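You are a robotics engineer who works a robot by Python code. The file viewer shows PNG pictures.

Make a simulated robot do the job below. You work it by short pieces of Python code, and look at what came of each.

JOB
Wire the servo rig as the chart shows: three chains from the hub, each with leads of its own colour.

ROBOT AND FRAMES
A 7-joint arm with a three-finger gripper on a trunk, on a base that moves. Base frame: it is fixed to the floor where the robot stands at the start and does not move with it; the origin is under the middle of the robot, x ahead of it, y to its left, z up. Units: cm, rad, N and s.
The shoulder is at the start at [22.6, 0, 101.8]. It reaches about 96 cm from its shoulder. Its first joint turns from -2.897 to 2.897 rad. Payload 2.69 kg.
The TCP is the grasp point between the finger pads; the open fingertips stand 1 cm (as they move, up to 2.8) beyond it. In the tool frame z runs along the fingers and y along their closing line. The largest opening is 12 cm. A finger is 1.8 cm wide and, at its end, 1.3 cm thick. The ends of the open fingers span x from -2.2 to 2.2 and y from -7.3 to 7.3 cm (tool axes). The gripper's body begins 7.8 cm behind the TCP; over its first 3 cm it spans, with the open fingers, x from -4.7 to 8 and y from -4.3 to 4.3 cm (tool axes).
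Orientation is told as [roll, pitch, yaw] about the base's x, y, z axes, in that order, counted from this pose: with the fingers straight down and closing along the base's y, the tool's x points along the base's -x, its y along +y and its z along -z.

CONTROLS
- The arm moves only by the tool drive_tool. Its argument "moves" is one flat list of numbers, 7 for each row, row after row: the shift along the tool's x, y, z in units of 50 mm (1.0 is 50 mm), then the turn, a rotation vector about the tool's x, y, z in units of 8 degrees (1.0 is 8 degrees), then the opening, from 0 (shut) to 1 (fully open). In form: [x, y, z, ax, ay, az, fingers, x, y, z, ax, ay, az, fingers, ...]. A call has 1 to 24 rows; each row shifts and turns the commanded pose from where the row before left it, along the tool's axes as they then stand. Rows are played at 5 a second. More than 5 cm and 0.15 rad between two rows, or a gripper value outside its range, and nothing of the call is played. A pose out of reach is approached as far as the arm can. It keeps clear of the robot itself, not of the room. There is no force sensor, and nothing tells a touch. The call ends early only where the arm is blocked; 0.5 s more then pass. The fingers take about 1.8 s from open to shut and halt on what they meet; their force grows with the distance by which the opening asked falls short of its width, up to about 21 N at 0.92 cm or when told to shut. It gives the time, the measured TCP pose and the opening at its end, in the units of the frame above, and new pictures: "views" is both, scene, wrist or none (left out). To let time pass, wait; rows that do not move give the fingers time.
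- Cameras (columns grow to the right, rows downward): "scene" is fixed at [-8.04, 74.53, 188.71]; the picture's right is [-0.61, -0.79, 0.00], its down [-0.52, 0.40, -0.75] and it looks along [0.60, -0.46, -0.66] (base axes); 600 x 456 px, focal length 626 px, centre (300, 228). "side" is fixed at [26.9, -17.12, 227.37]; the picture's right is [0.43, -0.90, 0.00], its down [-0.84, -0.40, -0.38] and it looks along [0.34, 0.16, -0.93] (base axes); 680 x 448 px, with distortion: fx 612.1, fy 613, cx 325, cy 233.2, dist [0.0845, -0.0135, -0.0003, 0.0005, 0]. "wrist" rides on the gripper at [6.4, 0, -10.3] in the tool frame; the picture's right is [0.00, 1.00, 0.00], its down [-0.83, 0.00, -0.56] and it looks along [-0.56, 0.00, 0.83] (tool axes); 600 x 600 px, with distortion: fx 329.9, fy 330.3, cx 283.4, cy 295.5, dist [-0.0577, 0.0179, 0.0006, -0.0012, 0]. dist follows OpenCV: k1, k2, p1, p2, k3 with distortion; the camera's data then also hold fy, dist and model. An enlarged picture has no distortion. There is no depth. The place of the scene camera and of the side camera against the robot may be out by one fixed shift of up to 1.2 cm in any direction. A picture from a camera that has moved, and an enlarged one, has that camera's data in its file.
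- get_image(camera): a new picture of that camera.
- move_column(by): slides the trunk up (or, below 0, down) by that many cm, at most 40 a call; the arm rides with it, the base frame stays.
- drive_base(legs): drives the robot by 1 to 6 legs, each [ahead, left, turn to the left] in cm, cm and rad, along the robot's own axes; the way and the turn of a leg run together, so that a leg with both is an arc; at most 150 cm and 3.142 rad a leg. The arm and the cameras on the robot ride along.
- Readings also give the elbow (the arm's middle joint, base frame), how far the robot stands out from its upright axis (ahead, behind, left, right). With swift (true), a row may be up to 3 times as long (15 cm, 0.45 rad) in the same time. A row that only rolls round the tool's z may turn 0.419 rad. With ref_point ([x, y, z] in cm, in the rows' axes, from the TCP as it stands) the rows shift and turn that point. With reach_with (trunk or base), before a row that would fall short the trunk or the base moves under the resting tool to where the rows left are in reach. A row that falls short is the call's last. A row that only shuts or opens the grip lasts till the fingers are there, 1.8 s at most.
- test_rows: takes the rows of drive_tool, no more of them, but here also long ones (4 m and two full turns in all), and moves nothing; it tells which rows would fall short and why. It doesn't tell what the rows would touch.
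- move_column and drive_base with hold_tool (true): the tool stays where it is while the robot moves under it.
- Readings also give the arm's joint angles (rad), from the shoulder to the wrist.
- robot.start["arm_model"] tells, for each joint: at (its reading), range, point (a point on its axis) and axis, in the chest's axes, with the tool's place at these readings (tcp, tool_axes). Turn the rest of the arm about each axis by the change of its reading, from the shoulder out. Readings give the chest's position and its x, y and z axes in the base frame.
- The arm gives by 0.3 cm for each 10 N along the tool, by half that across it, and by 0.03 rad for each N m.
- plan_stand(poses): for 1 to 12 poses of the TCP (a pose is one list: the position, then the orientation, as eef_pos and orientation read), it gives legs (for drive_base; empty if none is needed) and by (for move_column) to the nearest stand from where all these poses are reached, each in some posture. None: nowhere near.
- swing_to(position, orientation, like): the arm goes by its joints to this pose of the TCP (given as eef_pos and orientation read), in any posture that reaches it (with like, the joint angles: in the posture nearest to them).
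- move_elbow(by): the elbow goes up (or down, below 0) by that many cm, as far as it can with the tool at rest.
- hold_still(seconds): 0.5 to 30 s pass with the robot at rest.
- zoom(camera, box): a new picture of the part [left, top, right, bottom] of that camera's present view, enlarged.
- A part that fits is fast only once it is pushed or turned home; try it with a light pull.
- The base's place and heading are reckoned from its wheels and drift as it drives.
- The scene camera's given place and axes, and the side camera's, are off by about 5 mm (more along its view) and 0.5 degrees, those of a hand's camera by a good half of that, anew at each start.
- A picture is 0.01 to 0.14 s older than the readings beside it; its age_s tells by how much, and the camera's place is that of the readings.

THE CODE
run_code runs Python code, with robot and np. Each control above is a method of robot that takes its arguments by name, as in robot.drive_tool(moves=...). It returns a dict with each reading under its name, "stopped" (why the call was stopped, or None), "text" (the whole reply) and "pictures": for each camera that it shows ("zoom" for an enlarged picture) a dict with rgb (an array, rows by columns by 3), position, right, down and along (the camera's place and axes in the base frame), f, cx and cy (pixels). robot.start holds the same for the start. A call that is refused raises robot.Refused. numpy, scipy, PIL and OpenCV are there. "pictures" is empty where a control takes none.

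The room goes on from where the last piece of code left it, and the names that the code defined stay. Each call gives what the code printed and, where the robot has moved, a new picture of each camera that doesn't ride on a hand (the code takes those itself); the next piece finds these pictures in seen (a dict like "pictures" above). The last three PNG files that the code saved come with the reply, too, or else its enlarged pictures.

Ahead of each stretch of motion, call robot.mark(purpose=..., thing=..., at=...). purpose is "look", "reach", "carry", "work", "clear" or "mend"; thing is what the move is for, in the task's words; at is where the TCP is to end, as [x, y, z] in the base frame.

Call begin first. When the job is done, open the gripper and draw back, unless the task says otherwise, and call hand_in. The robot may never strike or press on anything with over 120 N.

Request:
begin()

```text
The code runs in /workdir/runs/start0.
t: 0.0
eef_pos: [41.47, -25.33, 106.69]
orientation: [0.0, 0.001, -0.001]
grip_width: 12.0
joint angles: [2.039, 1.85, -0.881, 2.086, 2.201, -1.979, 0.283]
elbow: [9.68, -31.67, 113.98]
trunk travel left (down, up): [-59.5, 1.8]
robot x, y, heading: [-0.12, -0.2, -0.001]
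stands out: [46.2, 30.6, 30.6, 38.8]
chest position: [12.58, 0.01, 101.89]
chest axes: [[1.0, 0.0, 0.0], [0.0, 1.0, 0.0], [0.0, 0.0, 1.0]]
at 0 s; pictures: scene, side
```

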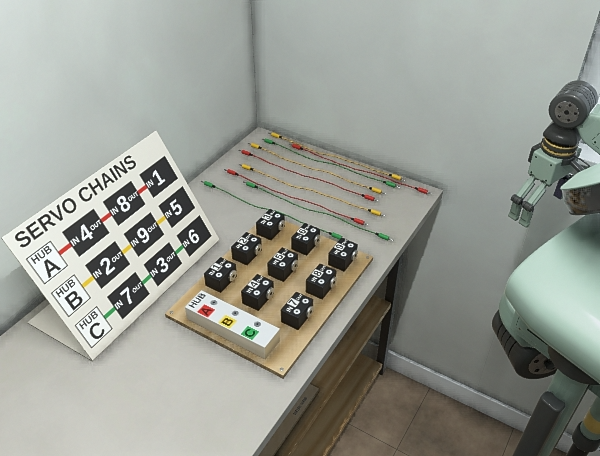

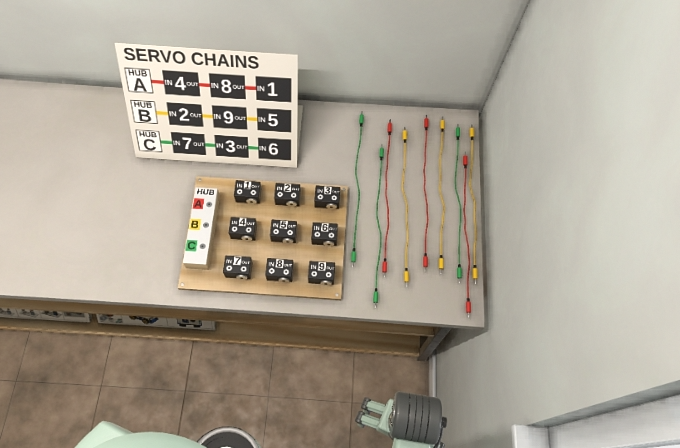

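```python
import numpy as np, json, os
from PIL import Image
print(robot.start.keys())
for k,v in robot.start.items():
    if k!='pictures': print(k, v)
for k,v in robot.start['pictures'].items():
    print(k,{a:b for a,b in v.items() if a!='rgb'})
r=robot.zoom(camera='side',box=[170,165,360,310])
Image.fromarray(r['pictures']['zoom']['rgb']).save('a.png')
print({a:b for a,b in r['pictures']['zoom'].items() if a!='rgb'}, r['pictures']['zoom']['rgb'].shape)
r=robot.zoom(camera='side',box=[330,100,500,330])
Image.fromarray(r['pictures']['zoom']['rgb']).save('b.png')
r=robot.zoom(camera='scene',box=[160,195,380,385])
Image.fromarray(r['pictures']['zoom']['rgb']).save('c.png')
```

```text
dict_keys(['stopped', 'text', 't', 'eef_pos', 'orientation', 'grip_width', 'joint angles', 'elbow', 'trunk travel left (down, up)', 'robot x, y, heading', 'stands out', 'chest position', 'chest axes', 'pictures', 'arm_model'])
stopped None
text t: 0.0
eef_pos: [41.47, -25.33, 106.69]
orientation: [0.0, 0.001, -0.001]
grip_width: 12.0
joint angles: [2.039, 1.85, -0.881, 2.086, 2.201, -1.979, 0.283]
elbow: [9.68, -31.67, 113.98]
trunk travel left (down, up): [-59.5, 1.8]
robot x, y, heading: [-0.12, -0.2, -0.001]
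stands out: [46.2, 30.6, 30.6, 38.8]
chest position: [12.58, 0.01, 101.89]
chest axes: [[1.0, 0.0, 0.0], [0.0, 1.0, 0.0], [0.0, 0.0, 1.0]]
t 0.0
eef_pos [41.47, -25.33, 106.69]
orientation [0.0, 0.001, -0.001]
grip_width 12.0
joint angles [2.039, 1.85, -0.881, 2.086, 2.201, -1.979, 0.283]
elbow [9.68, -31.67, 113.98]
trunk travel left (down, up) [-59.5, 1.8]
robot x, y, heading [-0.12, -0.2, -0.001]
stands out [46.2, 30.6, 30.6, 38.8]
chest position [12.58, 0.01, 101.89]
chest axes [[1.0, 0.0, 0.0], [0.0, 1.0, 0.0], [0.0, 0.0, 1.0]]
arm_model {'at': [2.03767, 1.84935, -0.88104, 2.08497, 2.20034, -1.97955, 0.28274], 'range': [[-2.86234, 2.86234], [-1.15192, 2.16421], [-2.56563, 2.56563], [0.03491, 2.56563], [-2.86234, 2.86234], [-2.00713, 2.00713], [-3.00197, 3.00197]], 'point': [[10.0, 0.0, 10.0], [10.0, 0.0, 0.0], [5.33, -9.27, 2.97], [-2.87, -31.58, 12.06], [7.28, -31.6, 18.54], [28.85, -25.33, 28.27], [28.85, -25.33, 21.27]], 'axis': [[0.0, 0.0, -1.0], [-0.893, 0.4501, 0.0], [-0.4328, -0.8585, 0.275], [-0.4728, 0.4759, 0.7417], [0.8812, 0.256, 0.3975], [0.2789, -0.9603, 0.0001], [0.0, -0.0001, -1.0]], 'slides': [False, False, False, False, False, False, False], 'tcp': [28.85, -25.34, 4.73], 'tool_axes': [[-1.0, 0.0001, 0.0], [0.0001, 1.0, -0.0001], [0.0, -0.0001, -1.0]]}
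scene {'position': array([ -8.04,  74.53, 188.71]), 'right': array([-0.6082, -0.7938,  0.    ]), 'down': array([-0.5245,  0.4019, -0.7506]), 'along': array([ 0.5958, -0.4565, -0.6607]), 'f': 626.4, 'cx': 300.0, 'cy': 228.0, 'age_s': 0.092}
wrist {'position': array([ 35.16, -25.43, 116.93]), 'right': array([-4.8e-03,  1.0e+00, -8.0e-04]), 'down': array([0.8311, 0.0044, 0.556 ]), 'along': array([ 0.556 ,  0.002 , -0.8311]), 'f': 329.9, 'cx': 283.4, 'cy': 295.5, 'fy': 330.3, 'dist': array([-0.0577,  0.0179,  0.0006, -0.0012,  0.    ]), 'model': 'radial', 'age_s': 0.044}
side {'position': array([ 26.9 , -17.12, 227.37]), 'right': array([ 0.4273, -0.9041,  0.    ]), 'down': array([-0.8368, -0.3955, -0.3786]), 'along': array([ 0.3423,  0.1618, -0.9256]), 'f': 612.1, 'cx': 325.0, 'cy': 233.2, 'fy': 613.0, 'dist': array([ 0.0845, -0.0135, -0.0003,  0.0005,  0.    ]), 'model': 'radial', 'age_s': 0.115}
{'position': array([ 26.9 , -17.12, 227.37]), 'right': array([ 0.4273, -0.9041,  0.    ]), 'down': array([-0.8368, -0.3955, -0.3786]), 'along': array([ 0.3423,  0.1618, -0.9256]), 'f': 1901.4, 'cx': 525.1, 'cy': 211.2, 'age_s': 0.115} (449, 680, 3)
at 0 s; pictures: a.png, b.png, c.png
```

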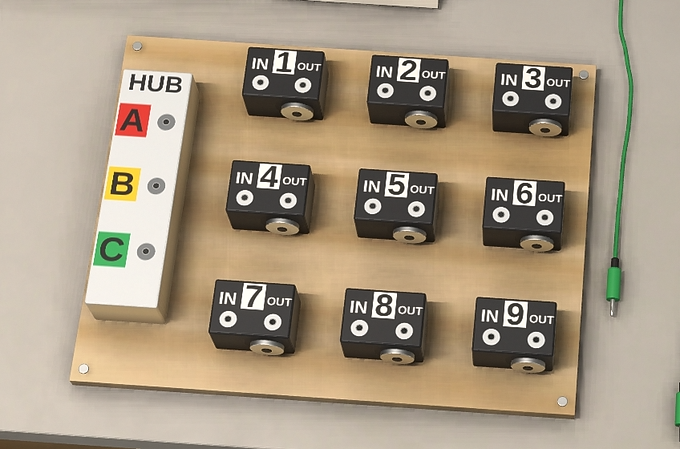

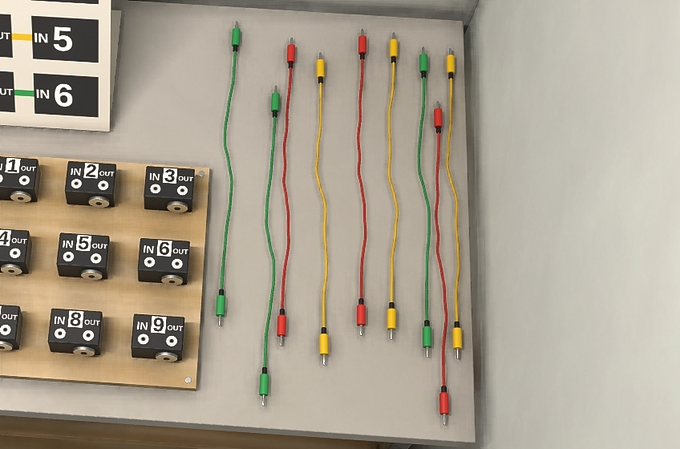

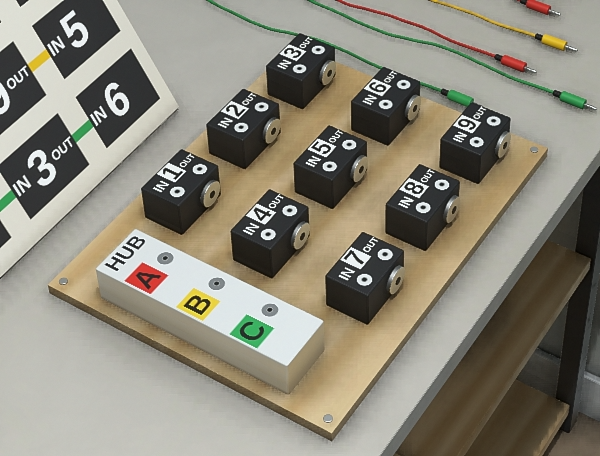

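```python
Z={}
def zm(cam,box,name=None):
    r=robot.zoom(camera=cam,box=[float(b) for b in box]); p=r['pictures']['zoom']
    if name:
        Image.fromarray(p['rgb']).save(name+'.png'); Z[name]=p
    return p
zm('side',[110,35,310,170],'a')
zm('side',[340,245,430,315],'b')
zm('scene',[320,195,410,255],'c')
```

```text
at 0 s; pictures: a.png, b.png, c.png
```

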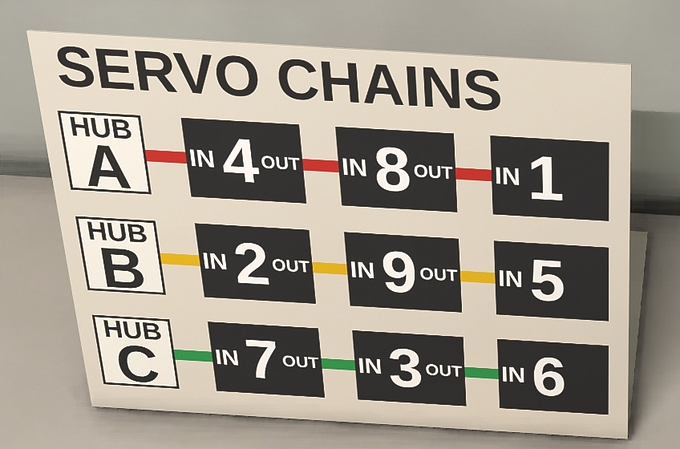

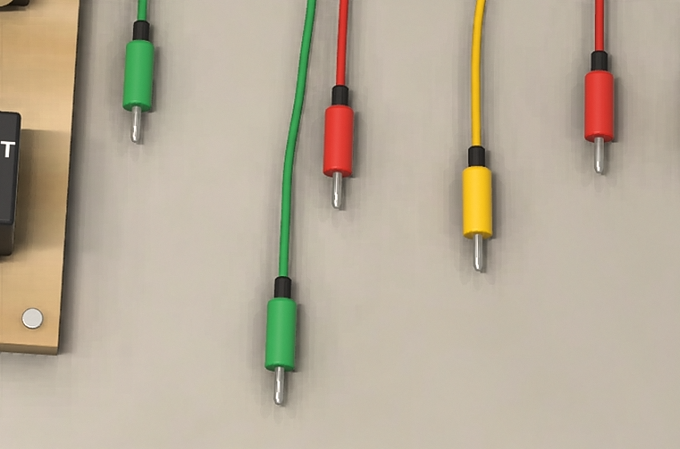

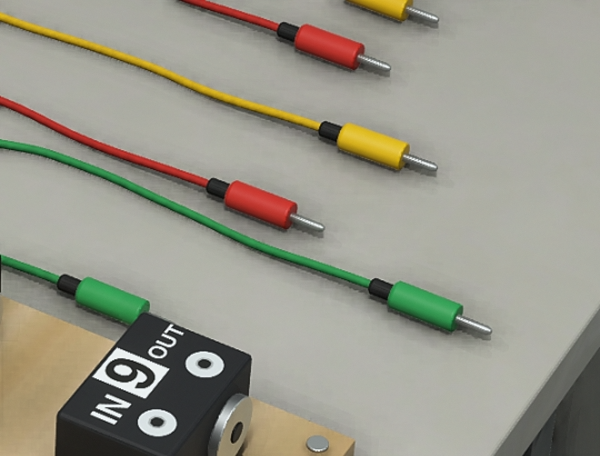

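```python
zm('side',[180,175,290,250],'s1')
zm('side',[260,175,370,250],'s2')
zm('side',[175,225,285,300],'s3')
zm('side',[255,230,365,305],'s4')
zm('scene',[180,255,290,340],'c1')
zm('scene',[225,205,335,290],'c2')
zm('scene',[270,230,380,315],'c3')
zm('scene',[215,275,325,360],'c4')
def mont(names,out,cols=2):
    ims=[Image.open(n+'.png') for n in names]
    w=max(i.width for i in ims);h=max(i.height for i in ims)
    rows=(len(ims)+cols-1)//cols
    M=Image.new('RGB',(w*cols,h*rows))
    for k,i in enumerate(ims): M.paste(i,((k%cols)*w,(k//cols)*h))
    M.save(out+'.png')
mont(['s1','s2','s3','s4'],'m1'); mont(['c1','c2','c3','c4'],'m2')
```

```text
at 0 s; pictures: c4.png, m1.png, m2.png
```

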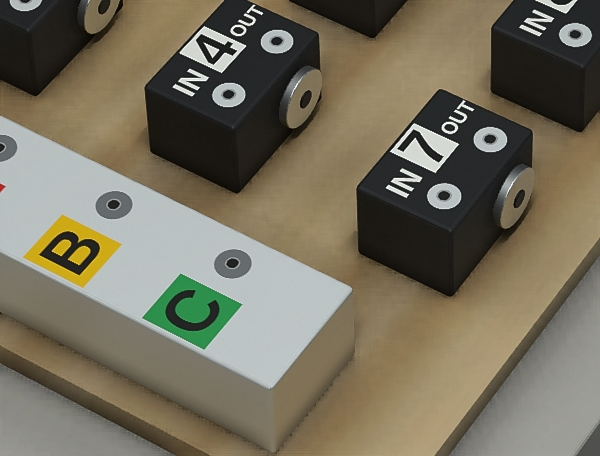

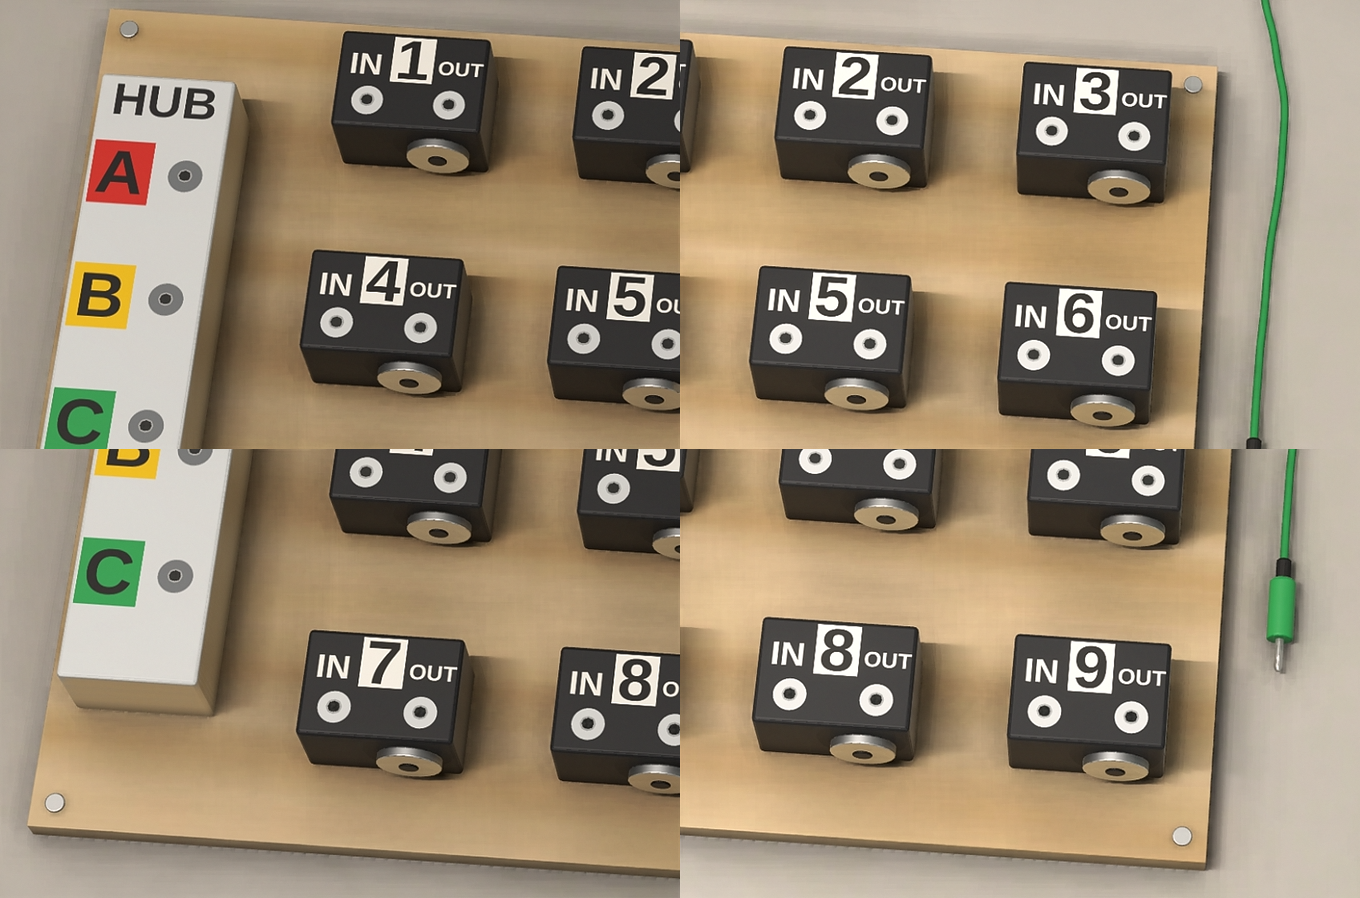

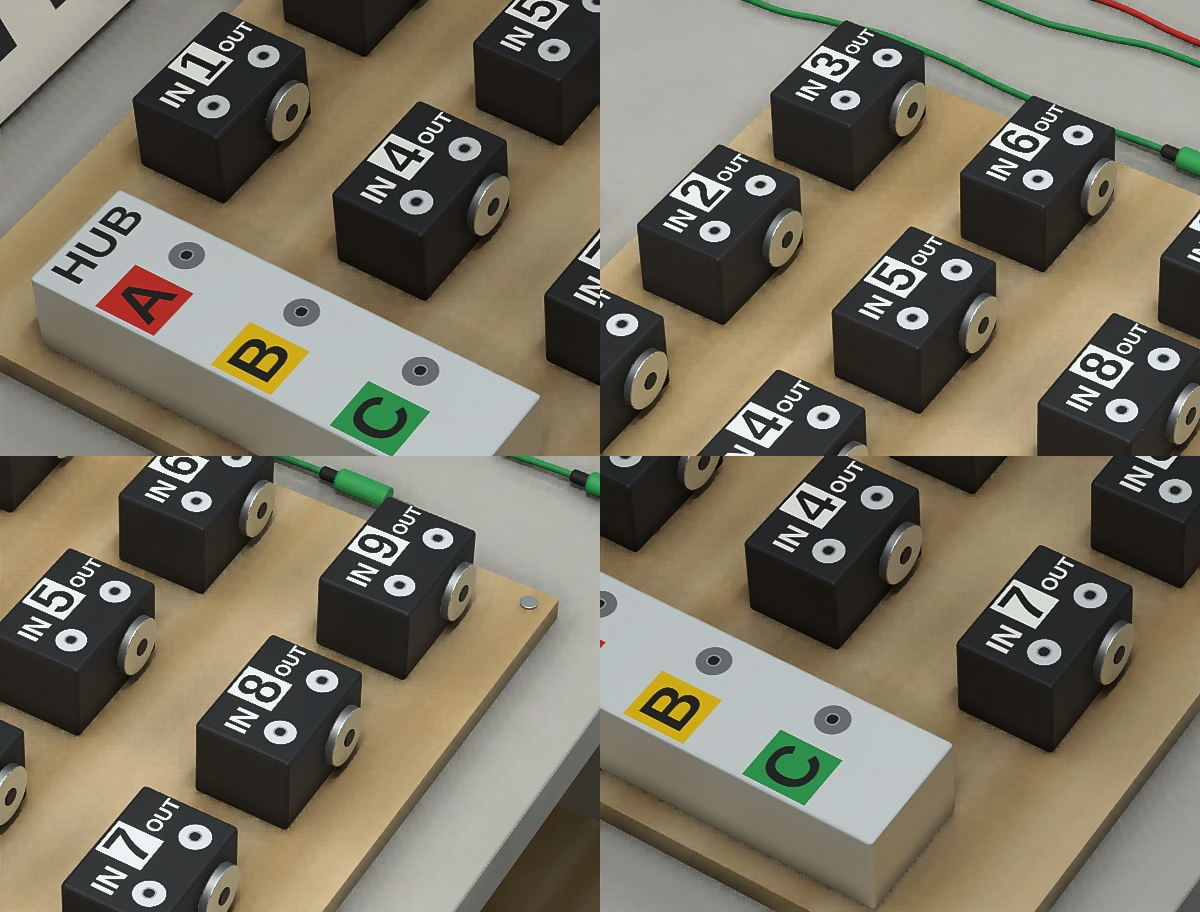

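```python
import cv2
from scipy.optimize import least_squares
from scipy.spatial.transform import Rotation as Rot
np.set_printoptions(precision=3,suppress=True,linewidth=160)
def ray(p,uv):
    u,v=uv
    if 'dist' in p and p.get('dist') is not None:
        K=np.array([[p['f'],0,p['cx']],[0,p.get('fy',p['f']),p['cy']],[0,0,1.]])
        x,y=cv2.undistortPointsIter(np.array([[[u,v]]],float),K,np.array(p['dist'],float),None,None,(3,50,1e-9))[0,0]
    else:
        x=(u-p['cx'])/p['f'];y=(v-p['cy'])/p.get('fy',p['f'])
    d=np.array(p['along'])+x*np.array(p['right'])+y*np.array(p['down'])
    return np.array(p['position'],float),d/np.linalg.norm(d)
def proj(p,X):
    d=np.atleast_2d(X)-p['position']
    z=d@p['along'];x=d@p['right']/z;y=d@p['down']/z
    if p.get('dist') is not None:
        k1,k2,p1,p2,k3=p['dist'];r2=x*x+y*y;s=1+k1*r2+k2*r2*r2+k3*r2**3
        x,y=x*s+2*p1*x*y+p2*(r2+2*x*x), y*s+p1*(r2+2*y*y)+2*p2*x*y
    o=np.stack([p['cx']+p['f']*x,p['cy']+p.get('fy',p['f'])*y],-1)
    return o[0] if np.ndim(X)==1 else o
def tri(rays):
    A=np.zeros((3,3));b=np.zeros(3)
    for o,d in rays:
        M=np.eye(3)-np.outer(d,d);A+=M;b+=M@o
    X=np.linalg.solve(A,b)
    return X,[np.linalg.norm(np.cross(X-o,d)) for o,d in rays]
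def onz(p,uv,z):
    o,d=ray(p,uv);return o+d*(z-o[2])/d[2]
def dark_center(p,uv,R=9):
    g=cv2.cvtColor(p['rgb'],cv2.COLOR_RGB2GRAY).astype(float)
    c=np.array(uv,float)
    yy,xx=np.mgrid[:g.shape[0],:g.shape[1]]
    for it in range(6):
        m=(xx-c[0])**2+(yy-c[1])**2<R*R
        lo,hi=np.percentile(g[m],[5,90])
        w=np.clip((lo+0.55*(hi-lo))-g,0,0.4*(hi-lo))*m
        c=np.array([(w*xx).sum(),(w*yy).sum()])/w.sum()
    return c
S_side={'A':('s1',185,176),'B':('s1',165,299),'C':('s3',175,576-449),
'1i':('s1',367,99),'1o':('s1',449,104),'4i':('s1',336,322),'4o':('s1',420,327),
'2i':('s2',129,115),'2o':('s2',212,120),'3i':('s2',371,130),'3o':('s2',454,136),'5i':('s2',105,338),'5o':('s2',190,344),'6i':('s2',353,355),'6o':('s2',438,360),
'7i':('s3',333,257),'7o':('s3',420,263),'8i':('s4',109,245),'8o':('s4',196,251),'9i':('s4',364,262),'9o':('s4',451,268)}
S_scene={'A':('c1',186,255),'B':('c1',301,312),'C':('c1',420,370),'1i':('c1',213,106),'1o':('c1',263,56),'4i':('c1',416,201),'4o':('c1',464,148),
'2i':('c2',114,231),'2o':('c2',160,185),'3i':('c2',245,100),'3o':('c2',287,57),'5i':('c2',312,318),'5o':('c2',356,269),'6i':('c2',438,179),'6o':('c2',478,134),
'7i':('c4',443,196),'7o':('c4',490,139),'8i':('c3',280,276),'8o':('c3',322,224),'9i':('c3',399,129),'9o':('c3',437,82)}
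SOC0={};OBS={}
for k in S_side:
    a=S_side[k];b=S_scene[k]
    ua=dark_center(Z[a[0]],a[1:]);ub=dark_center(Z[b[0]],b[1:],8)
    OBS[k]=[(Z[a[0]],ua),(Z[b[0]],ub)]
    X,e=tri([ray(*o) for o in OBS[k]]);SOC0[k]=X
    print(k,X,np.round(e,2),ua-a[1:],ub-b[1:])
```

```text
A [72.096 35.595 91.251] [0.07 0.07] [-0.675 -0.69 ] [-0.09 -0.42]
B [67.001 33.622 91.214] [0.07 0.07] [ 0.025 -0.471] [-0.169 -0.71 ]
C [61.898 31.649 91.177] [0.08 0.08] [-0.524 -0.734] [-0.244  0.048]
1i [78.321 30.509 91.263] [0.06 0.06] [-0.655 -0.218] [-0.103 -0.405]
1o [79.547 27.344 91.256] [0.05 0.05] [-0.78  0.02] [-0.09  -0.718]
4i [69.061 26.922 91.18 ] [0.06 0.06] [-0.174 -0.577] [-0.101  0.289]
4o [70.288 23.753 91.175] [0.05 0.05] [-0.183 -0.074] [ 0.07  -0.123]
2i [81.914 21.203 91.254] [0.04 0.04] [ 0.398 -0.585] [ 0.208 -0.866]
2o [83.138 18.037 91.248] [0.03 0.03] [-0.447 -0.282] [-0.119 -0.793]
3i [85.517 11.894 91.22 ] [0.02 0.02] [0.3   0.151] [-0.377 -0.877]
3o [86.737  8.73  91.226] [0.02 0.02] [-0.343 -0.59 ] [-0.527 -0.125]
5i [72.662 17.606 91.169] [0.04 0.04] [ 0.138 -0.342] [-0.055 -0.664]
5o [73.888 14.441 91.157] [0.03 0.03] [-0.633 -0.738] [-0.262 -0.146]
6i [76.26   8.292 91.155] [0.02 0.02] [ 0.096 -0.934] [-0.763 -0.305]
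6o [77.48   5.124 91.158] [0.01 0.01] [-0.41  -0.331] [-0.572  0.213]
7i [59.785 23.327 91.114] [0.07 0.07] [ 0.236 -0.107] [ 0.498 -0.808]
7o [61.016 20.153 91.099] [0.06 0.06] [-0.35  -0.324] [-0.415 -0.395]
8i [63.392 14.002 91.09 ] [0.04 0.04] [ 0.043 -0.812] [-0.205 -0.633]
8o [64.616 10.834 91.089] [0.04 0.04] [-0.448 -0.896] [-0.477 -0.16 ]
9i [66.994  4.68  91.077] [0.02 0.02] [-0.148 -0.526] [ 0.073 -0.381]
9o [68.217  1.511 91.077] [0.01 0.01] [-0.34  -0.683] [ 0.245 -0.299]
at 0 s; pictures: none, as the robot has not moved
```

```python
zm('side',[340,240,450,315],'s5')
zm('side',[405,245,515,322],'s6')
zm('side',[345,100,455,175],'s7')
zm('side',[405,105,515,180],'s8')
zm('scene',[315,180,415,255],'c5')
zm('scene',[350,150,450,225],'c6')
zm('scene',[190,135,290,210],'c7')
zm('scene',[225,105,325,180],'c8')
mont(['s5','s6','s7','s8'],'m1'); mont(['c5','c6','c7','c8'],'m2')
```

```text
at 0 s; pictures: c8.png, m1.png, m2.png
```

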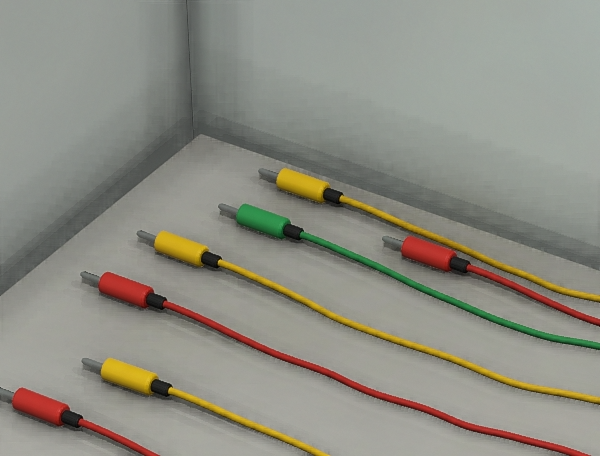

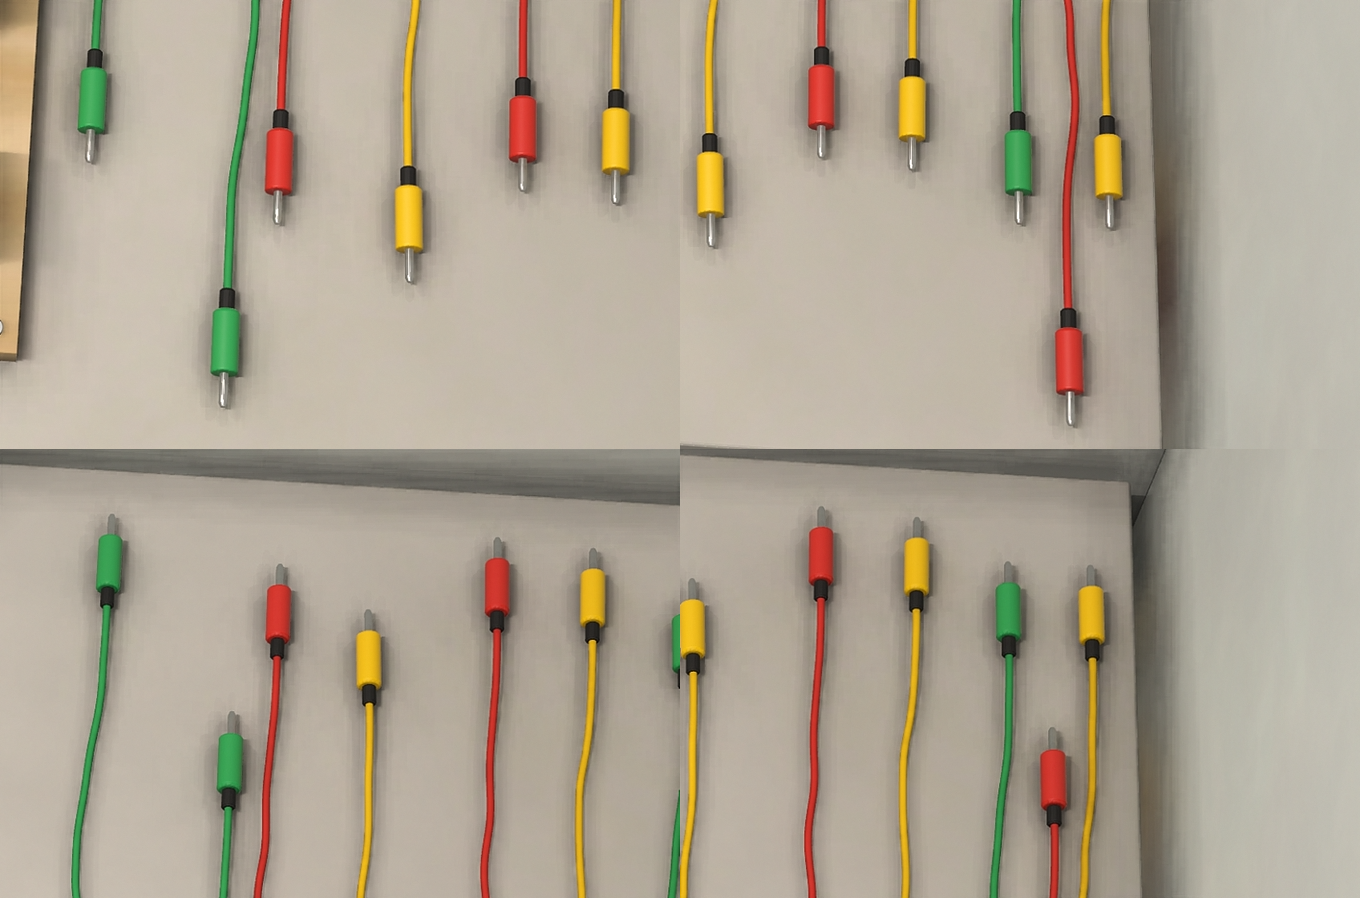

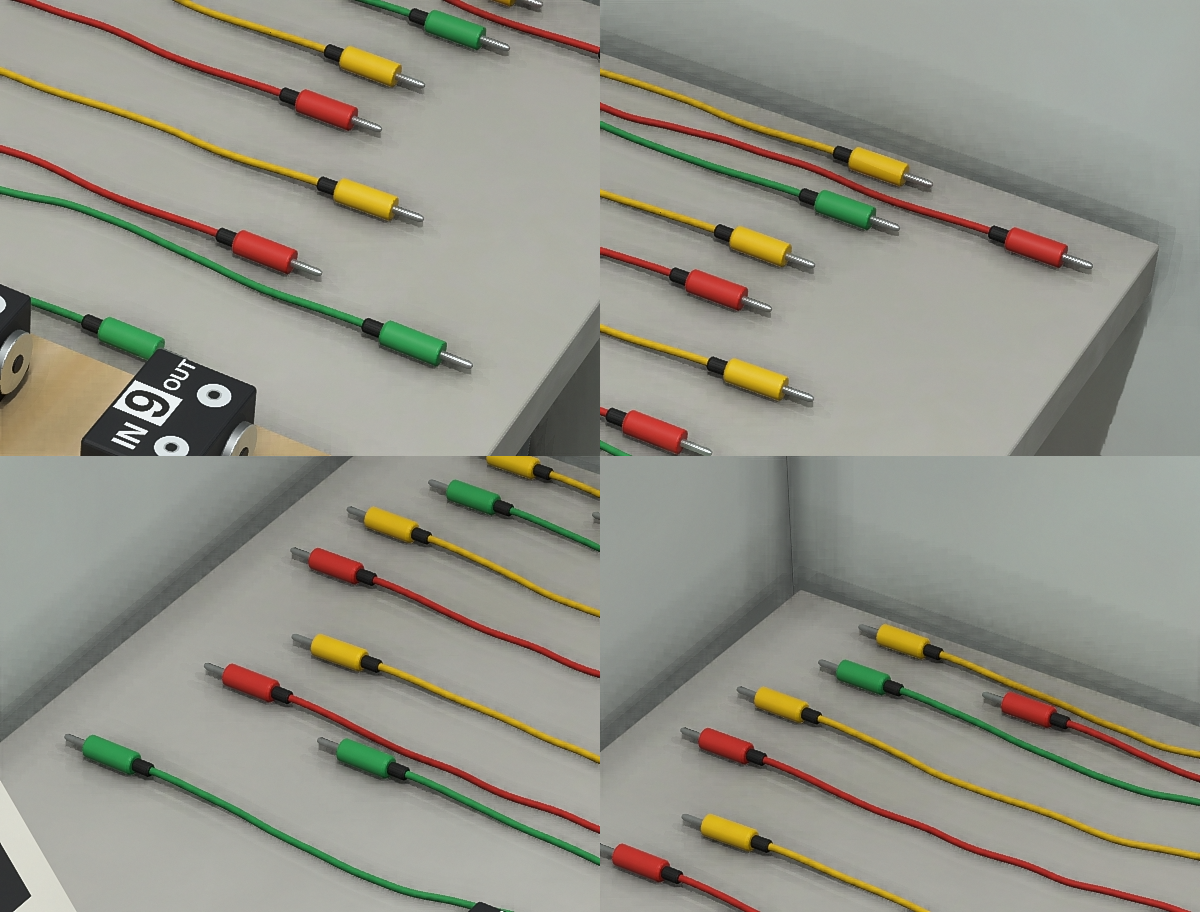

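```python
def cmask(rgb,col):
    h=cv2.cvtColor(rgb,cv2.COLOR_RGB2HSV).astype(int);H,S,V=h[...,0],h[...,1],h[...,2]
    if col=='g': m=(H>55)&(H<85)&(S>110)&(V>35)
    if col=='r': m=((H<8)|(H>170))&(S>130)&(V>45)
    if col=='y': m=(H>18)&(H<32)&(S>165)&(V>60)
    return m.astype(np.uint8)
def body_c(p,uv,col,k=11):
    m=cv2.morphologyEx(cmask(p['rgb'],col),cv2.MORPH_OPEN,cv2.getStructuringElement(cv2.MORPH_ELLIPSE,(k,k)))
    n,l,st,c=cv2.connectedComponentsWithStats(m)
    i=1+np.argmin(np.linalg.norm(c[1:]-uv,axis=1));return c[i]
PL={ # near end (toward robot) / far end
'G1n':(('s5',92,100),('c5',130,338)),'G2n':(('s5',225,341),('c5',412,344)),'R1n':(('s5',279,160),('c5',265,252)),'Y1n':(('s5',409,218),('c5',366,200)),
'R2n':(('s5',523,129),('c5',326,110)),'Y2n':(('s5',616,141),('c5',370,66)),'G3n':(('s6',338,163),('c6',245,210)),'R3n':(('s6',389,361),('c6',436,247)),'Y3n':(('s6',428,167),('c6',278,167)),
'G1f':(('s7',109,113),('c7',111,298)),'G2f':(('s7',230,314),('c7',365,302)),'R1f':(('s7',279,163),('c7',250,226)),'Y1f':(('s7',369,209),('c7',339,195)),
'R2f':(('s7',497,138),('c7',336,110)),'Y2f':(('s7',593,149),('c7',391,68)),'G3f':(('s8',328,162),('c8',263,221)),'R3f':(('s8',373,329),('c8',428,253)),'Y3f':(('s8',411,165),('c8',303,185))}
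PL0={}
for k,(a,b) in PL.items():
    col=k[0].lower()
    ua=body_c(Z[a[0]],a[1:],col);ub=body_c(Z[b[0]],b[1:],col)
    OBS[k]=[(Z[a[0]],ua),(Z[b[0]],ub)]
    X,e=tri([ray(*o) for o in OBS[k]]);PL0[k]=X
    print(k,X,np.round(e,2))
def T2(a,b): return tri([ray(Z[a[0]],a[1:]),ray(Z[b[0]],b[1:])])
print('far corner',T2(('s8',448,33),('c8',201,134)))
print('board corner near right',T2(('s4',526,413),('c3',558,143)))
zt=85.9
for n,uv in [('tip G2n',(224,407)),('body front',(225,374)),('body back',(226,308)),('boot',(227,289)),('l',(212,341)),('r',(239,341))]:
    print(n,onz(Z['s5'],uv,PL0['G2n'][2]))
sp=robot.start['pictures']['side'];cp=robot.start['pictures']['scene']
print('near corner',tri([ray(sp,(484,327)),ray(Z['c6'],(558,244))]))
print('chart corners',[tri([ray(sp,a),ray(cp,b)]) for a,b in [((115,43),(1,237)),((298,55),(156,131)),((297,167),(219,241)),((135,157),(92,360))]])
```

```text
G1n [76.442 -1.402 86.493] [0.02 0.02]
G2n [ 69.385 -10.391  86.391] [0.01 0.01]
R1n [77.249 -9.349 86.452] [0.01 0.01]
Y1n [ 77.252 -15.018  86.418] [0.02 0.02]
R2n [ 82.737 -17.757  86.472] [0.02 0.02]
Y2n [ 83.861 -21.356  86.473] [0.04 0.04]
G3n [ 83.531 -26.186  86.481] [0.06 0.06]
R3n [ 76.462 -31.056  86.404] [0.06 0.06]
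Y3n [ 84.933 -29.607  86.483] [0.07 0.07]
G1f [112.926  12.785  86.79 ] [0.02 0.02]
G2f [105.887   3.879  86.719] [0. 0.]
R1f [113.729   4.92   86.771] [0.01 0.01]
Y1f [113.232   0.392  86.763] [0.02 0.02]
R2f [119.116  -3.349  86.817] [0.01 0.01]
Y2f [120.404  -7.399  86.815] [0.02 0.02]
G3f [119.989 -11.936  86.788] [0.03 0.03]
R3f [112.908 -16.692  86.742] [0.04 0.04]
Y3f [121.38  -15.314  86.795] [0.05 0.05]
far corner (array([128.874, -14.47 ,  86.293]), [np.float64(0.0530226426425816), np.float64(0.0530226426425668)])
board corner near right (array([65.271, -3.19 , 86.939]), [np.float64(0.025793788085603144), np.float64(0.025793788085594318)])
tip G2n [ 66.874 -11.448  86.391]
body front [ 68.125 -10.947  86.391]
body back [70.638 -9.898 86.391]
boot [71.38  -9.619 86.391]
l [69.148 -9.939 86.391]
r [ 69.606 -10.909  86.391]
near corner (array([ 73.65 , -36.038,  85.918]), [np.float64(0.06365240376853919), np.float64(0.06365240376854625)])
chart corners [(array([ 91.303,  66.313, 112.591]), [np.float64(0.1769018394666718), np.float64(0.17690183946668508)]), (array([106.539,  27.357, 112.328]), [np.float64(0.008214754955082244), np.float64(0.008214754955082521)]), (array([92.802, 22.092, 86.034]), [np.float64(0.08065405972379433), np.float64(0.08065405972382933)]), (array([77.146, 61.031, 87.016]), [np.float64(0.14055637181901767), np.float64(0.14055637181903494)])]
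at 0 s; pictures: none, as the robot has not moved
```

```python
zm('scene',[480,130,590,235],'a')
zm('side',[345,380,455,448],'b')
r=robot.get_image(camera='wrist');Image.fromarray(r['pictures']['wrist']['rgb']).save('c.png')
```

```text
at 0 s; pictures: a.png, b.png, c.png
```

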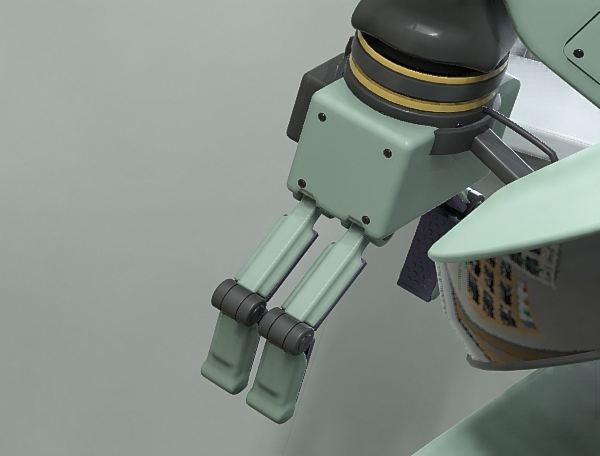

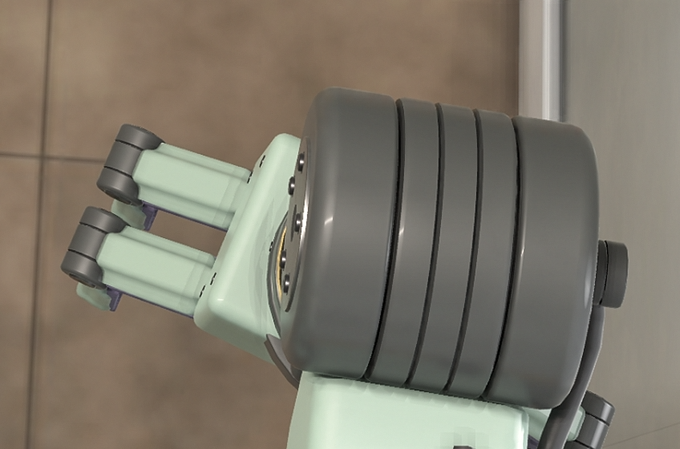

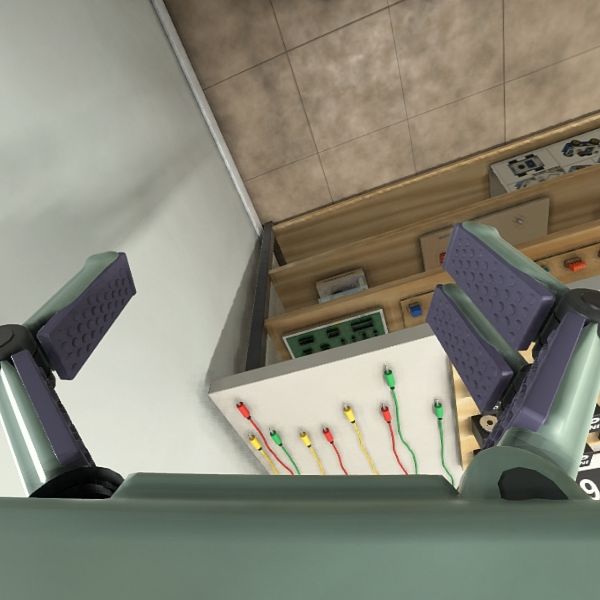

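```python
zm('wrist',[0,230,180,410],'a')
zm('wrist',[410,210,600,410],'b')
zm('scene',[500,180,560,230],'c')
for k in 'abc': print({a:b for a,b in Z[k].items() if a!='rgb'})
```

```text
{'position': array([ 35.16, -25.43, 116.93]), 'right': array([-0.005,  1.   , -0.001]), 'down': array([0.831, 0.004, 0.556]), 'along': array([ 0.556,  0.002, -0.831]), 'f': 1044.2, 'cx': 928.7, 'cy': 219.9, 'age_s': 0.044}
{'position': array([ 35.16, -25.43, 116.93]), 'right': array([-0.005,  1.   , -0.001]), 'down': array([0.831, 0.004, 0.556]), 'along': array([ 0.556,  0.002, -0.831]), 'f': 946.7, 'cx': -359.7, 'cy': 257.1, 'age_s': 0.044}
{'position': array([ -8.04,  74.53, 188.71]), 'right': array([-0.608, -0.794,  0.   ]), 'down': array([-0.524,  0.402, -0.751]), 'along': array([ 0.596, -0.457, -0.661]), 'f': 5713.0, 'cx': -1797.6, 'cy': 437.8, 'age_s': 0.092}
at 0 s; pictures: a.png, b.png, c.png
```

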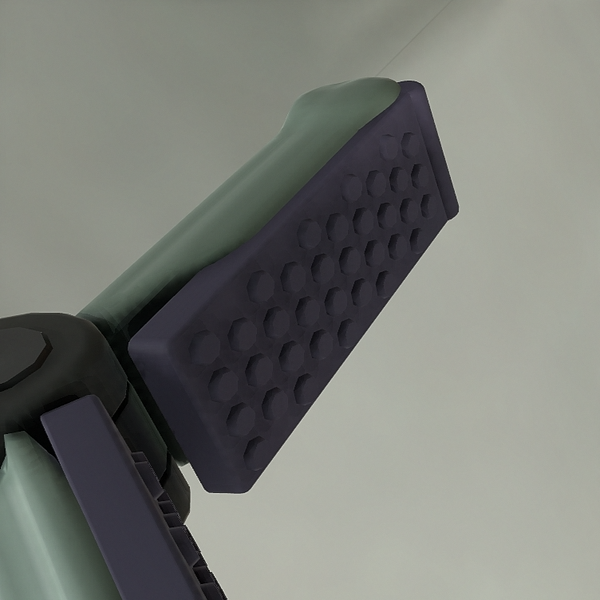

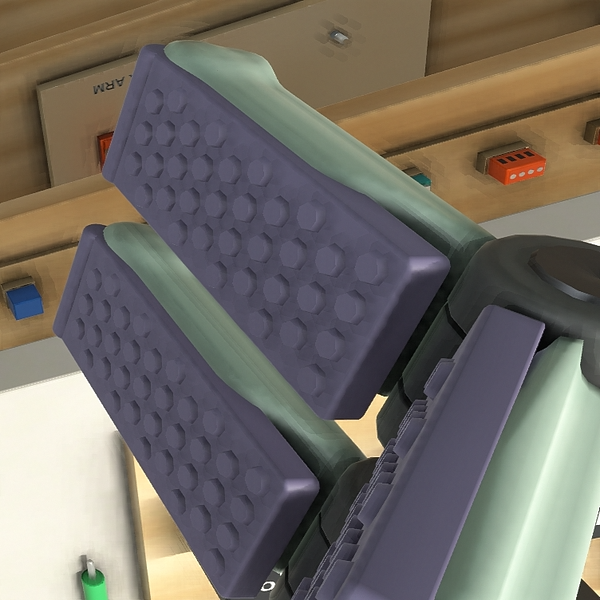

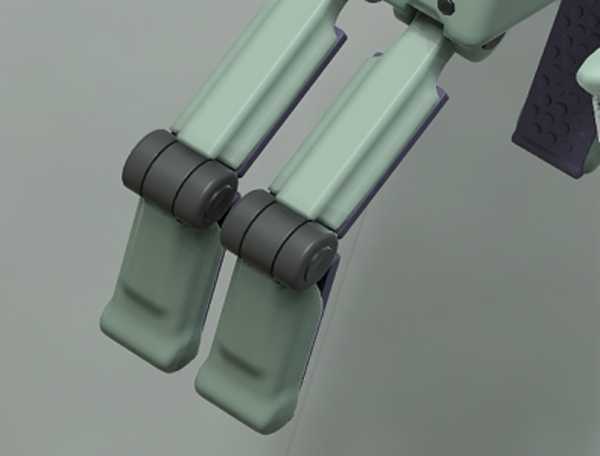

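```python
R0=np.diag([-1.,1,-1])
def Rof(o): return Rot.from_euler('xyz',o).as_matrix()@R0
def oriof(R): return Rot.from_matrix(R@R0.T).as_euler('xyz')
st=robot.start
P=np.array(st['eef_pos']);R=Rof(st['orientation'])
def on_tool_y(p,uv,y,P,R):
    o,d=ray(p,uv);o=R.T@(o-P);d=R.T@d
    return o+d*(y-o[1])/d[1]
w=st['pictures']['wrist']
print('cam in tool',R.T@(w['position']-P),R.T@w['right'],R.T@w['down'],R.T@w['along'])
for n,uv in [('thumb tip near',(424,83)),('tip far',(459,214)),('base near',(170,358)),('base far',(247,492))]:
    print(n,on_tool_y(Z['a'],uv,-6,P,R))
for n,uv in [('f1 tip near',(142,47)),('tip far',(102,180)),('base near',(412,268)),('base far',(328,418)),('f2 tip near',(84,228)),('tip far',(53,333)),('base near',(286,486)),('base far',(222,598))]:
    print(n,on_tool_y(Z['b'],uv,6,P,R))
```

```text
cam in tool [  6.32   -0.106 -10.234] [0.006 1.    0.001] [-0.831  0.005 -0.557] [-0.557  0.003  0.831]
thumb tip near [ 0.802 -6.     0.822]
tip far [-0.989 -6.     0.747]
base near [ 0.854 -6.    -4.071]
base far [-0.737 -6.    -4.013]
f1 tip near [2.074 6.    0.736]
tip far [0.257 6.    0.69 ]
base near [ 2.126  6.    -4.075]
base far [ 0.516  6.    -4.072]
f2 tip near [-0.532  6.     0.759]
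tip far [-2.318  6.     0.705]
base near [-0.39   6.    -4.033]
base far [-2.09   6.    -4.013]
at 0 s; pictures: none, as the robot has not moved
```

```python
import time
d=SOC0['1i']+SOC0['2i']+SOC0['3i']-SOC0['7i']-SOC0['8i']-SOC0['9i']
TH=np.arctan2(d[1],d[0]);print('theta',np.degrees(TH))
U=np.array([np.cos(TH),np.sin(TH),0]);V=np.array([-np.sin(TH),np.cos(TH),0]);W=np.array([0,0,1.])
B=np.stack([U,V,W],1)
def uvz(X): return np.asarray(X)@B
def xyz(u,v=None,z=None):
    if v is None: return B@np.asarray(u,float)
    return B@np.array([u,v,z],float)
for k in SOC0: print(k,uvz(SOC0[k]),end='; ')
print()
for k in PL0: print(k,uvz(PL0[k]),end='; ')
print()
# wall corner: intersect vertical planes
def flat(r): 
    o,d=r;o=o.copy();d=d.copy();o[2]=0;d[2]=0;return o,d/np.linalg.norm(d)
def x2(r1,r2):
    (o1,d1),(o2,d2)=flat(r1),flat(r2)
    t=np.linalg.lstsq(np.stack([d1,-d2],1),o2-o1,rcond=None)[0];return o1+t[0]*d1
print('wall corner',uvz(x2(ray(Z['s8'],(486,0)),ray(Z['c8'],(187,0)))),uvz(x2(ray(Z['s8'],(455,66)),ray(Z['c8'],(193,130)))))
print('table far corner',uvz([128.874,-14.47,86.293]),'near',uvz([73.65,-36.038,85.918]))
# servo 9 top corners
for uv in [(335,186),(491,194),(328,290),(486,299)]: print('s9',uvz(onz(Z['s4'],uv,91.08)))
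for uv in [(103,75),(235,82)]: print('hub',uvz(onz(Z['s1'],uv,91.27)))
for uv in [(58,226),(197,235)]: print('hub',uvz(onz(Z['s3'],uv,91.15)))
for uv in [(29,378)]: print('board',uvz(onz(Z['s3'],uv,87.0)))
for uv in [(110,9)]: print('board',uvz(onz(Z['s1'],uv,87.2)))
for uv in [(537,66)]: print('board',uvz(onz(Z['s2'],uv,87.2)))
print(uvz([65.271, -3.19 , 86.939]))
print('chart',uvz([91.303,66.313,112.591]),uvz([106.539,27.357,112.328]),uvz([92.802,22.092,86.034]))
print('edge',uvz(onz(sp,(0,296),86)),uvz(onz(sp,(200,309),86)),uvz(onz(sp,(400,322),86)))
zm('side',[400,280,560,448],'a'); zm('scene',[440,40,600,260],'b')
```

```text
theta 21.233642814793775
A [80.093  7.067 91.251]; B [74.629  7.074 91.214]; C [69.158  7.083 91.177]; 1i [84.054  0.072 91.263]; 1o [84.05  -3.322 91.256]; 4i [74.122  0.082 91.18 ]; 4o [74.119 -3.316 91.175]; 2i [84.032 -9.903 91.254]; 2o [ 84.027 -13.298  91.248]; 3i [ 84.019 -19.886  91.22 ]; 3o [ 84.011 -23.277  91.226]; 5i [74.105 -9.905 91.169]; 5o [ 74.102 -13.3    91.157]; 6i [ 74.086 -19.89   91.155]; 6o [ 74.075 -23.284  91.158]; 7i [64.175  0.091 91.114]; 7o [64.173 -3.313 91.099]; 8i [64.159 -9.907 91.09 ]; 8o [ 64.153 -13.304  91.089]; 9i [ 64.14  -19.901  91.077]; 9o [ 64.133 -23.298  91.077]; 
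G1n [ 70.745 -28.992  86.493]; G2n [ 60.911 -34.815  86.391]; R1n [ 68.619 -36.692  86.452]; Y1n [ 66.568 -41.977  86.418]; R2n [ 70.689 -46.517  86.472]; Y2n [ 70.434 -50.278  86.473]; G3n [ 68.376 -54.661  86.481]; R3n [ 60.024 -56.64   86.404]; Y3n [ 68.444 -58.357  86.483]; G1f [109.89  -28.981  86.79 ]; G2f [100.103 -34.734  86.719]; R1f [107.79  -36.604  86.771]; Y1f [105.687 -40.644  86.763]; R2f [109.817 -46.262  86.817]; Y2f [109.55  -50.503  86.815]; G3f [107.52  -54.582  86.788]; R3f [ 99.198 -56.451  86.742]; Y3f [107.593 -58.235  86.795]; 
wall corner [116.421 -61.763   0.   ] [116.343 -61.583   0.   ]
table far corner [114.884 -60.162  86.293] near [ 55.598 -60.265  85.918]
s9 [ 67.15  -18.529  91.08 ]
s9 [ 67.252 -24.673  91.08 ]
s9 [ 62.853 -18.604  91.08 ]
s9 [ 62.922 -24.758  91.08 ]
hub [84.302 11.044 91.27 ]
hub [84.369  5.56  91.27 ]
hub [64.6   11.022 91.15 ]
hub [64.615  5.522 91.15 ]
board [59.554 12.277 87.   ]
board [89.408 12.319 87.2  ]
board [ 89.434 -26.536  87.2  ]
[ 59.685 -26.613  86.939]
chart [109.121  28.744 112.591] [109.214 -13.086 112.328] [ 94.503 -13.018  86.034]
edge [55.291 53.32  86.   ] [55.165  6.522 86.   ] [ 55.355 -40.765  86.   ]
at 0 s; pictures: a.png, b.png
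```

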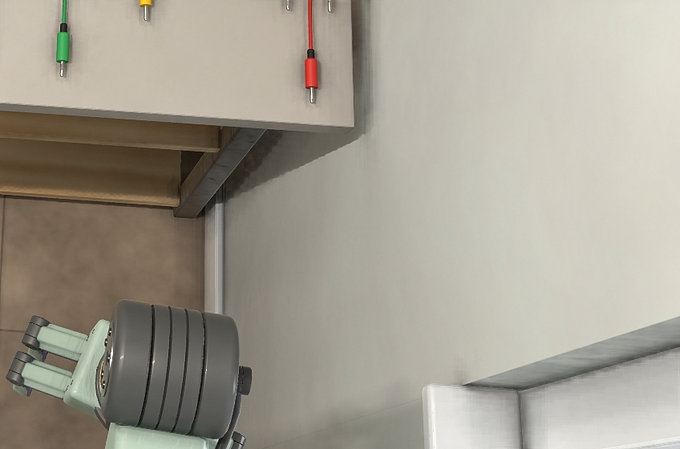

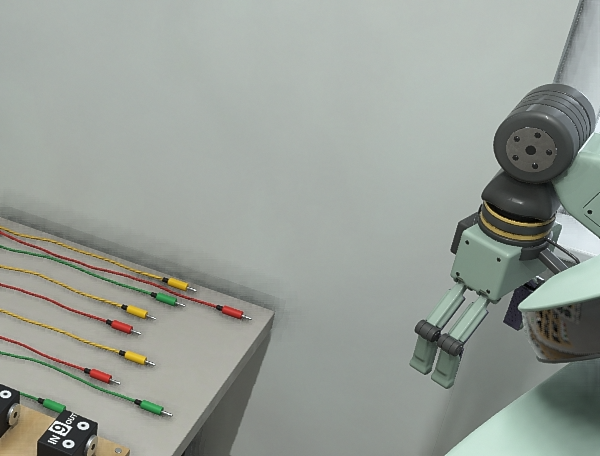

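```python
from scipy.interpolate import PchipInterpolator, CubicSpline
AM=robot.start['arm_model']
def fk(q,chest):
    Rr=np.eye(3);t=np.zeros(3);pts=[];axs=[]
    for i in range(7):
        p=np.array(AM['point'][i]);a=np.array(AM['axis'][i]);a=a/np.linalg.norm(a)
        pts.append(Rr@p+t);axs.append(Rr@a)
        Ri=Rot.from_rotvec(a*(q[i]-AM['at'][i])).as_matrix()
        t=t+Rr@(p-Ri@p);Rr=Rr@Ri
    c=np.array(chest)
    return Rr@np.array(AM['tcp'])+t+c,Rr@np.array(AM['tool_axes']).T,np.array(pts)+c,np.array(axs)
def RT(az,lean=0,roll=0):
    a=np.radians(az)
    M=np.array([[np.cos(a),np.sin(a),0],[np.sin(a),-np.cos(a),0],[0,0,-1.]]).T
    return B@M@Rot.from_euler('x',roll,degrees=True).as_matrix()@Rot.from_euler('y',-lean,degrees=True).as_matrix()
class S: pass
S.last=robot.start;S.P=np.array(robot.start['eef_pos']);S.R=Rof([0,0,0]);S.g=12.0;S.log=[]
def meas(r=None):
    r=r or S.last
    return np.array(r['eef_pos']),Rof(r['orientation'])
def rows_from(poses):
    P,R=S.P.copy(),S.R.copy();rows=[]
    for (p,r,g) in poses:
        rows.append(list(R.T@(p-P)/5)+list(Rot.from_matrix(R.T@r).as_rotvec()/np.radians(8))+[float(np.clip(g/12,0,1))])
        P,R=p,r
    return rows
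def status(r=None):
    r=r or S.last;P,R=meas(r)
    print('t',r['t'],'uvz',uvz(P),'err',uvz(P-S.P),'rot err',np.degrees(Rot.from_matrix(S.R.T@R).as_rotvec()),'grip',r['grip_width'],'q',r['joint angles'],'elbow',uvz(r['elbow']),'chest',r['chest position'],'stopped',r['stopped'])
def play(poses,quiet=False):
    for i in range(0,len(poses),24):
        ch=poses[i:i+24]
        r=robot.drive_tool(moves=[float(x) for row in rows_from(ch) for x in row])
        S.last=r;S.P,S.R,S.g=ch[-1][0].copy(),ch[-1][1].copy(),ch[-1][2]
        S.log.append((S.P,S.R,S.g,r))
        if r['stopped']:
            print(r['text']);raise RuntimeError('stopped')
    if not quiet: status()
    return r
def test(poses):
    out=robot.test_rows(moves=[float(x) for row in rows_from(poses) for x in row]);return out['text']
def cur_par():
    return S.par
S.par=np.r_[uvz(S.P),180-np.degrees(TH),0,0,12.]   # u v z az lean roll grip
def pose_of(w,ref=np.zeros(3)):
    R=RT(*w[3:6]);return xyz(w[:3])-R@ref,R,w[6]
def plan(wps,ref=(0,0,0),vmax=4.2,wmax=0.135,ymax=0.3,acc=0.34,endv=None):
    """wps: list of [u,v,z,az,lean,roll,grip] of the tool point ref; smooth path from the present command"""
    ref=np.array(ref,float)
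    w0=S.par.copy();w0[:3]=uvz(S.P+S.R@ref)
    Wp=np.array([w0]+[np.array(w,float) for w in wps])
    def cost(a,b):
        pa,pb=pose_of(a,ref),pose_of(b,ref)
        ang=np.linalg.norm(Rot.from_matrix(pa[1].T@pb[1]).as_rotvec())
        return max(np.linalg.norm(pa[0]-pb[0])/vmax,ang/wmax,abs(a[6]-b[6])/1.6,1e-6)
    def segc(a,b): return sum(cost(a+(b-a)*k/6,a+(b-a)*(k+1)/6) for k in range(6))
    s=np.r_[0,np.cumsum([segc(a,b)**0.7 for a,b in zip(Wp[:-1],Wp[1:])])]
    f=PchipInterpolator(s,Wp) if len(Wp)>2 else (lambda t:Wp[0]+(Wp[1]-Wp[0])*np.asarray(t)[...,None]/s[-1])
    ss=np.linspace(0,s[-1],200);ww=f(ss)
    L=np.r_[0,np.cumsum([cost(a,b) for a,b in zip(ww[:-1],ww[1:])])]
    tot=L[-1]
    n=1
    while True:
        k=np.arange(1,n+1);v=np.minimum(1,np.minimum(k*acc,(n+1-k)*(endv or acc)))
        if v.sum()>=tot: break
        n+=1
    c=np.cumsum(v)/v.sum()*tot
    ws=[f(np.interp(x,L,ss)) for x in c];ws[-1]=Wp[-1]
    return [pose_of(w,ref) for w in ws],ws
def go(wps,ref=(0,0,0),quiet=False,**kw):
    poses,ws=plan(wps,ref,**kw)
    S.par=np.array(ws[-1]).copy();S.par[:3]=uvz(poses[-1][0])
    if not quiet: print('rows',len(poses))
    return play(poses,quiet)
print(np.abs(RT(*S.par[3:6])-S.R).max())
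for name,w in [('G2n',[61,-35,89,180,0,0,2]),('piv',[69,-21.7,94,180,45,0,2]),('high',[70,0,130,180,0,0,2]),('left',[65,35,125,180,0,0,2]),('A',[80,7,96,180,0,0,2]),('Y3',[68,-57,89,180,0,0,2])]:
    print(name,test([pose_of(np.array(w,float))]))
```

```text
1.3430357995272276e-16
G2n every row is in reach
piv every row is in reach
high would fall short: row 1 (row 1: the arm would meet the robot's body; short by 47.7 cm and 0.279 rad; no clear posture reaches the last pose from here; it does with the tool turned by [0.471, -0.209, 0.0] rad about the base axes; with reach_with the robot looks for a place from which the rows are in reach)
left would fall short: row 1 (row 1: the arm would meet the robot's body; short by 65.3 cm and 0.279 rad; no clear posture reaches the last pose from here; it does with the tool turned by [0.471, -0.209, 0.0] rad about the base axes; with reach_with the robot looks for a place from which the rows are in reach)
A every row is in reach
Y3 every row is in reach
at 0 s; pictures: scene, side
```

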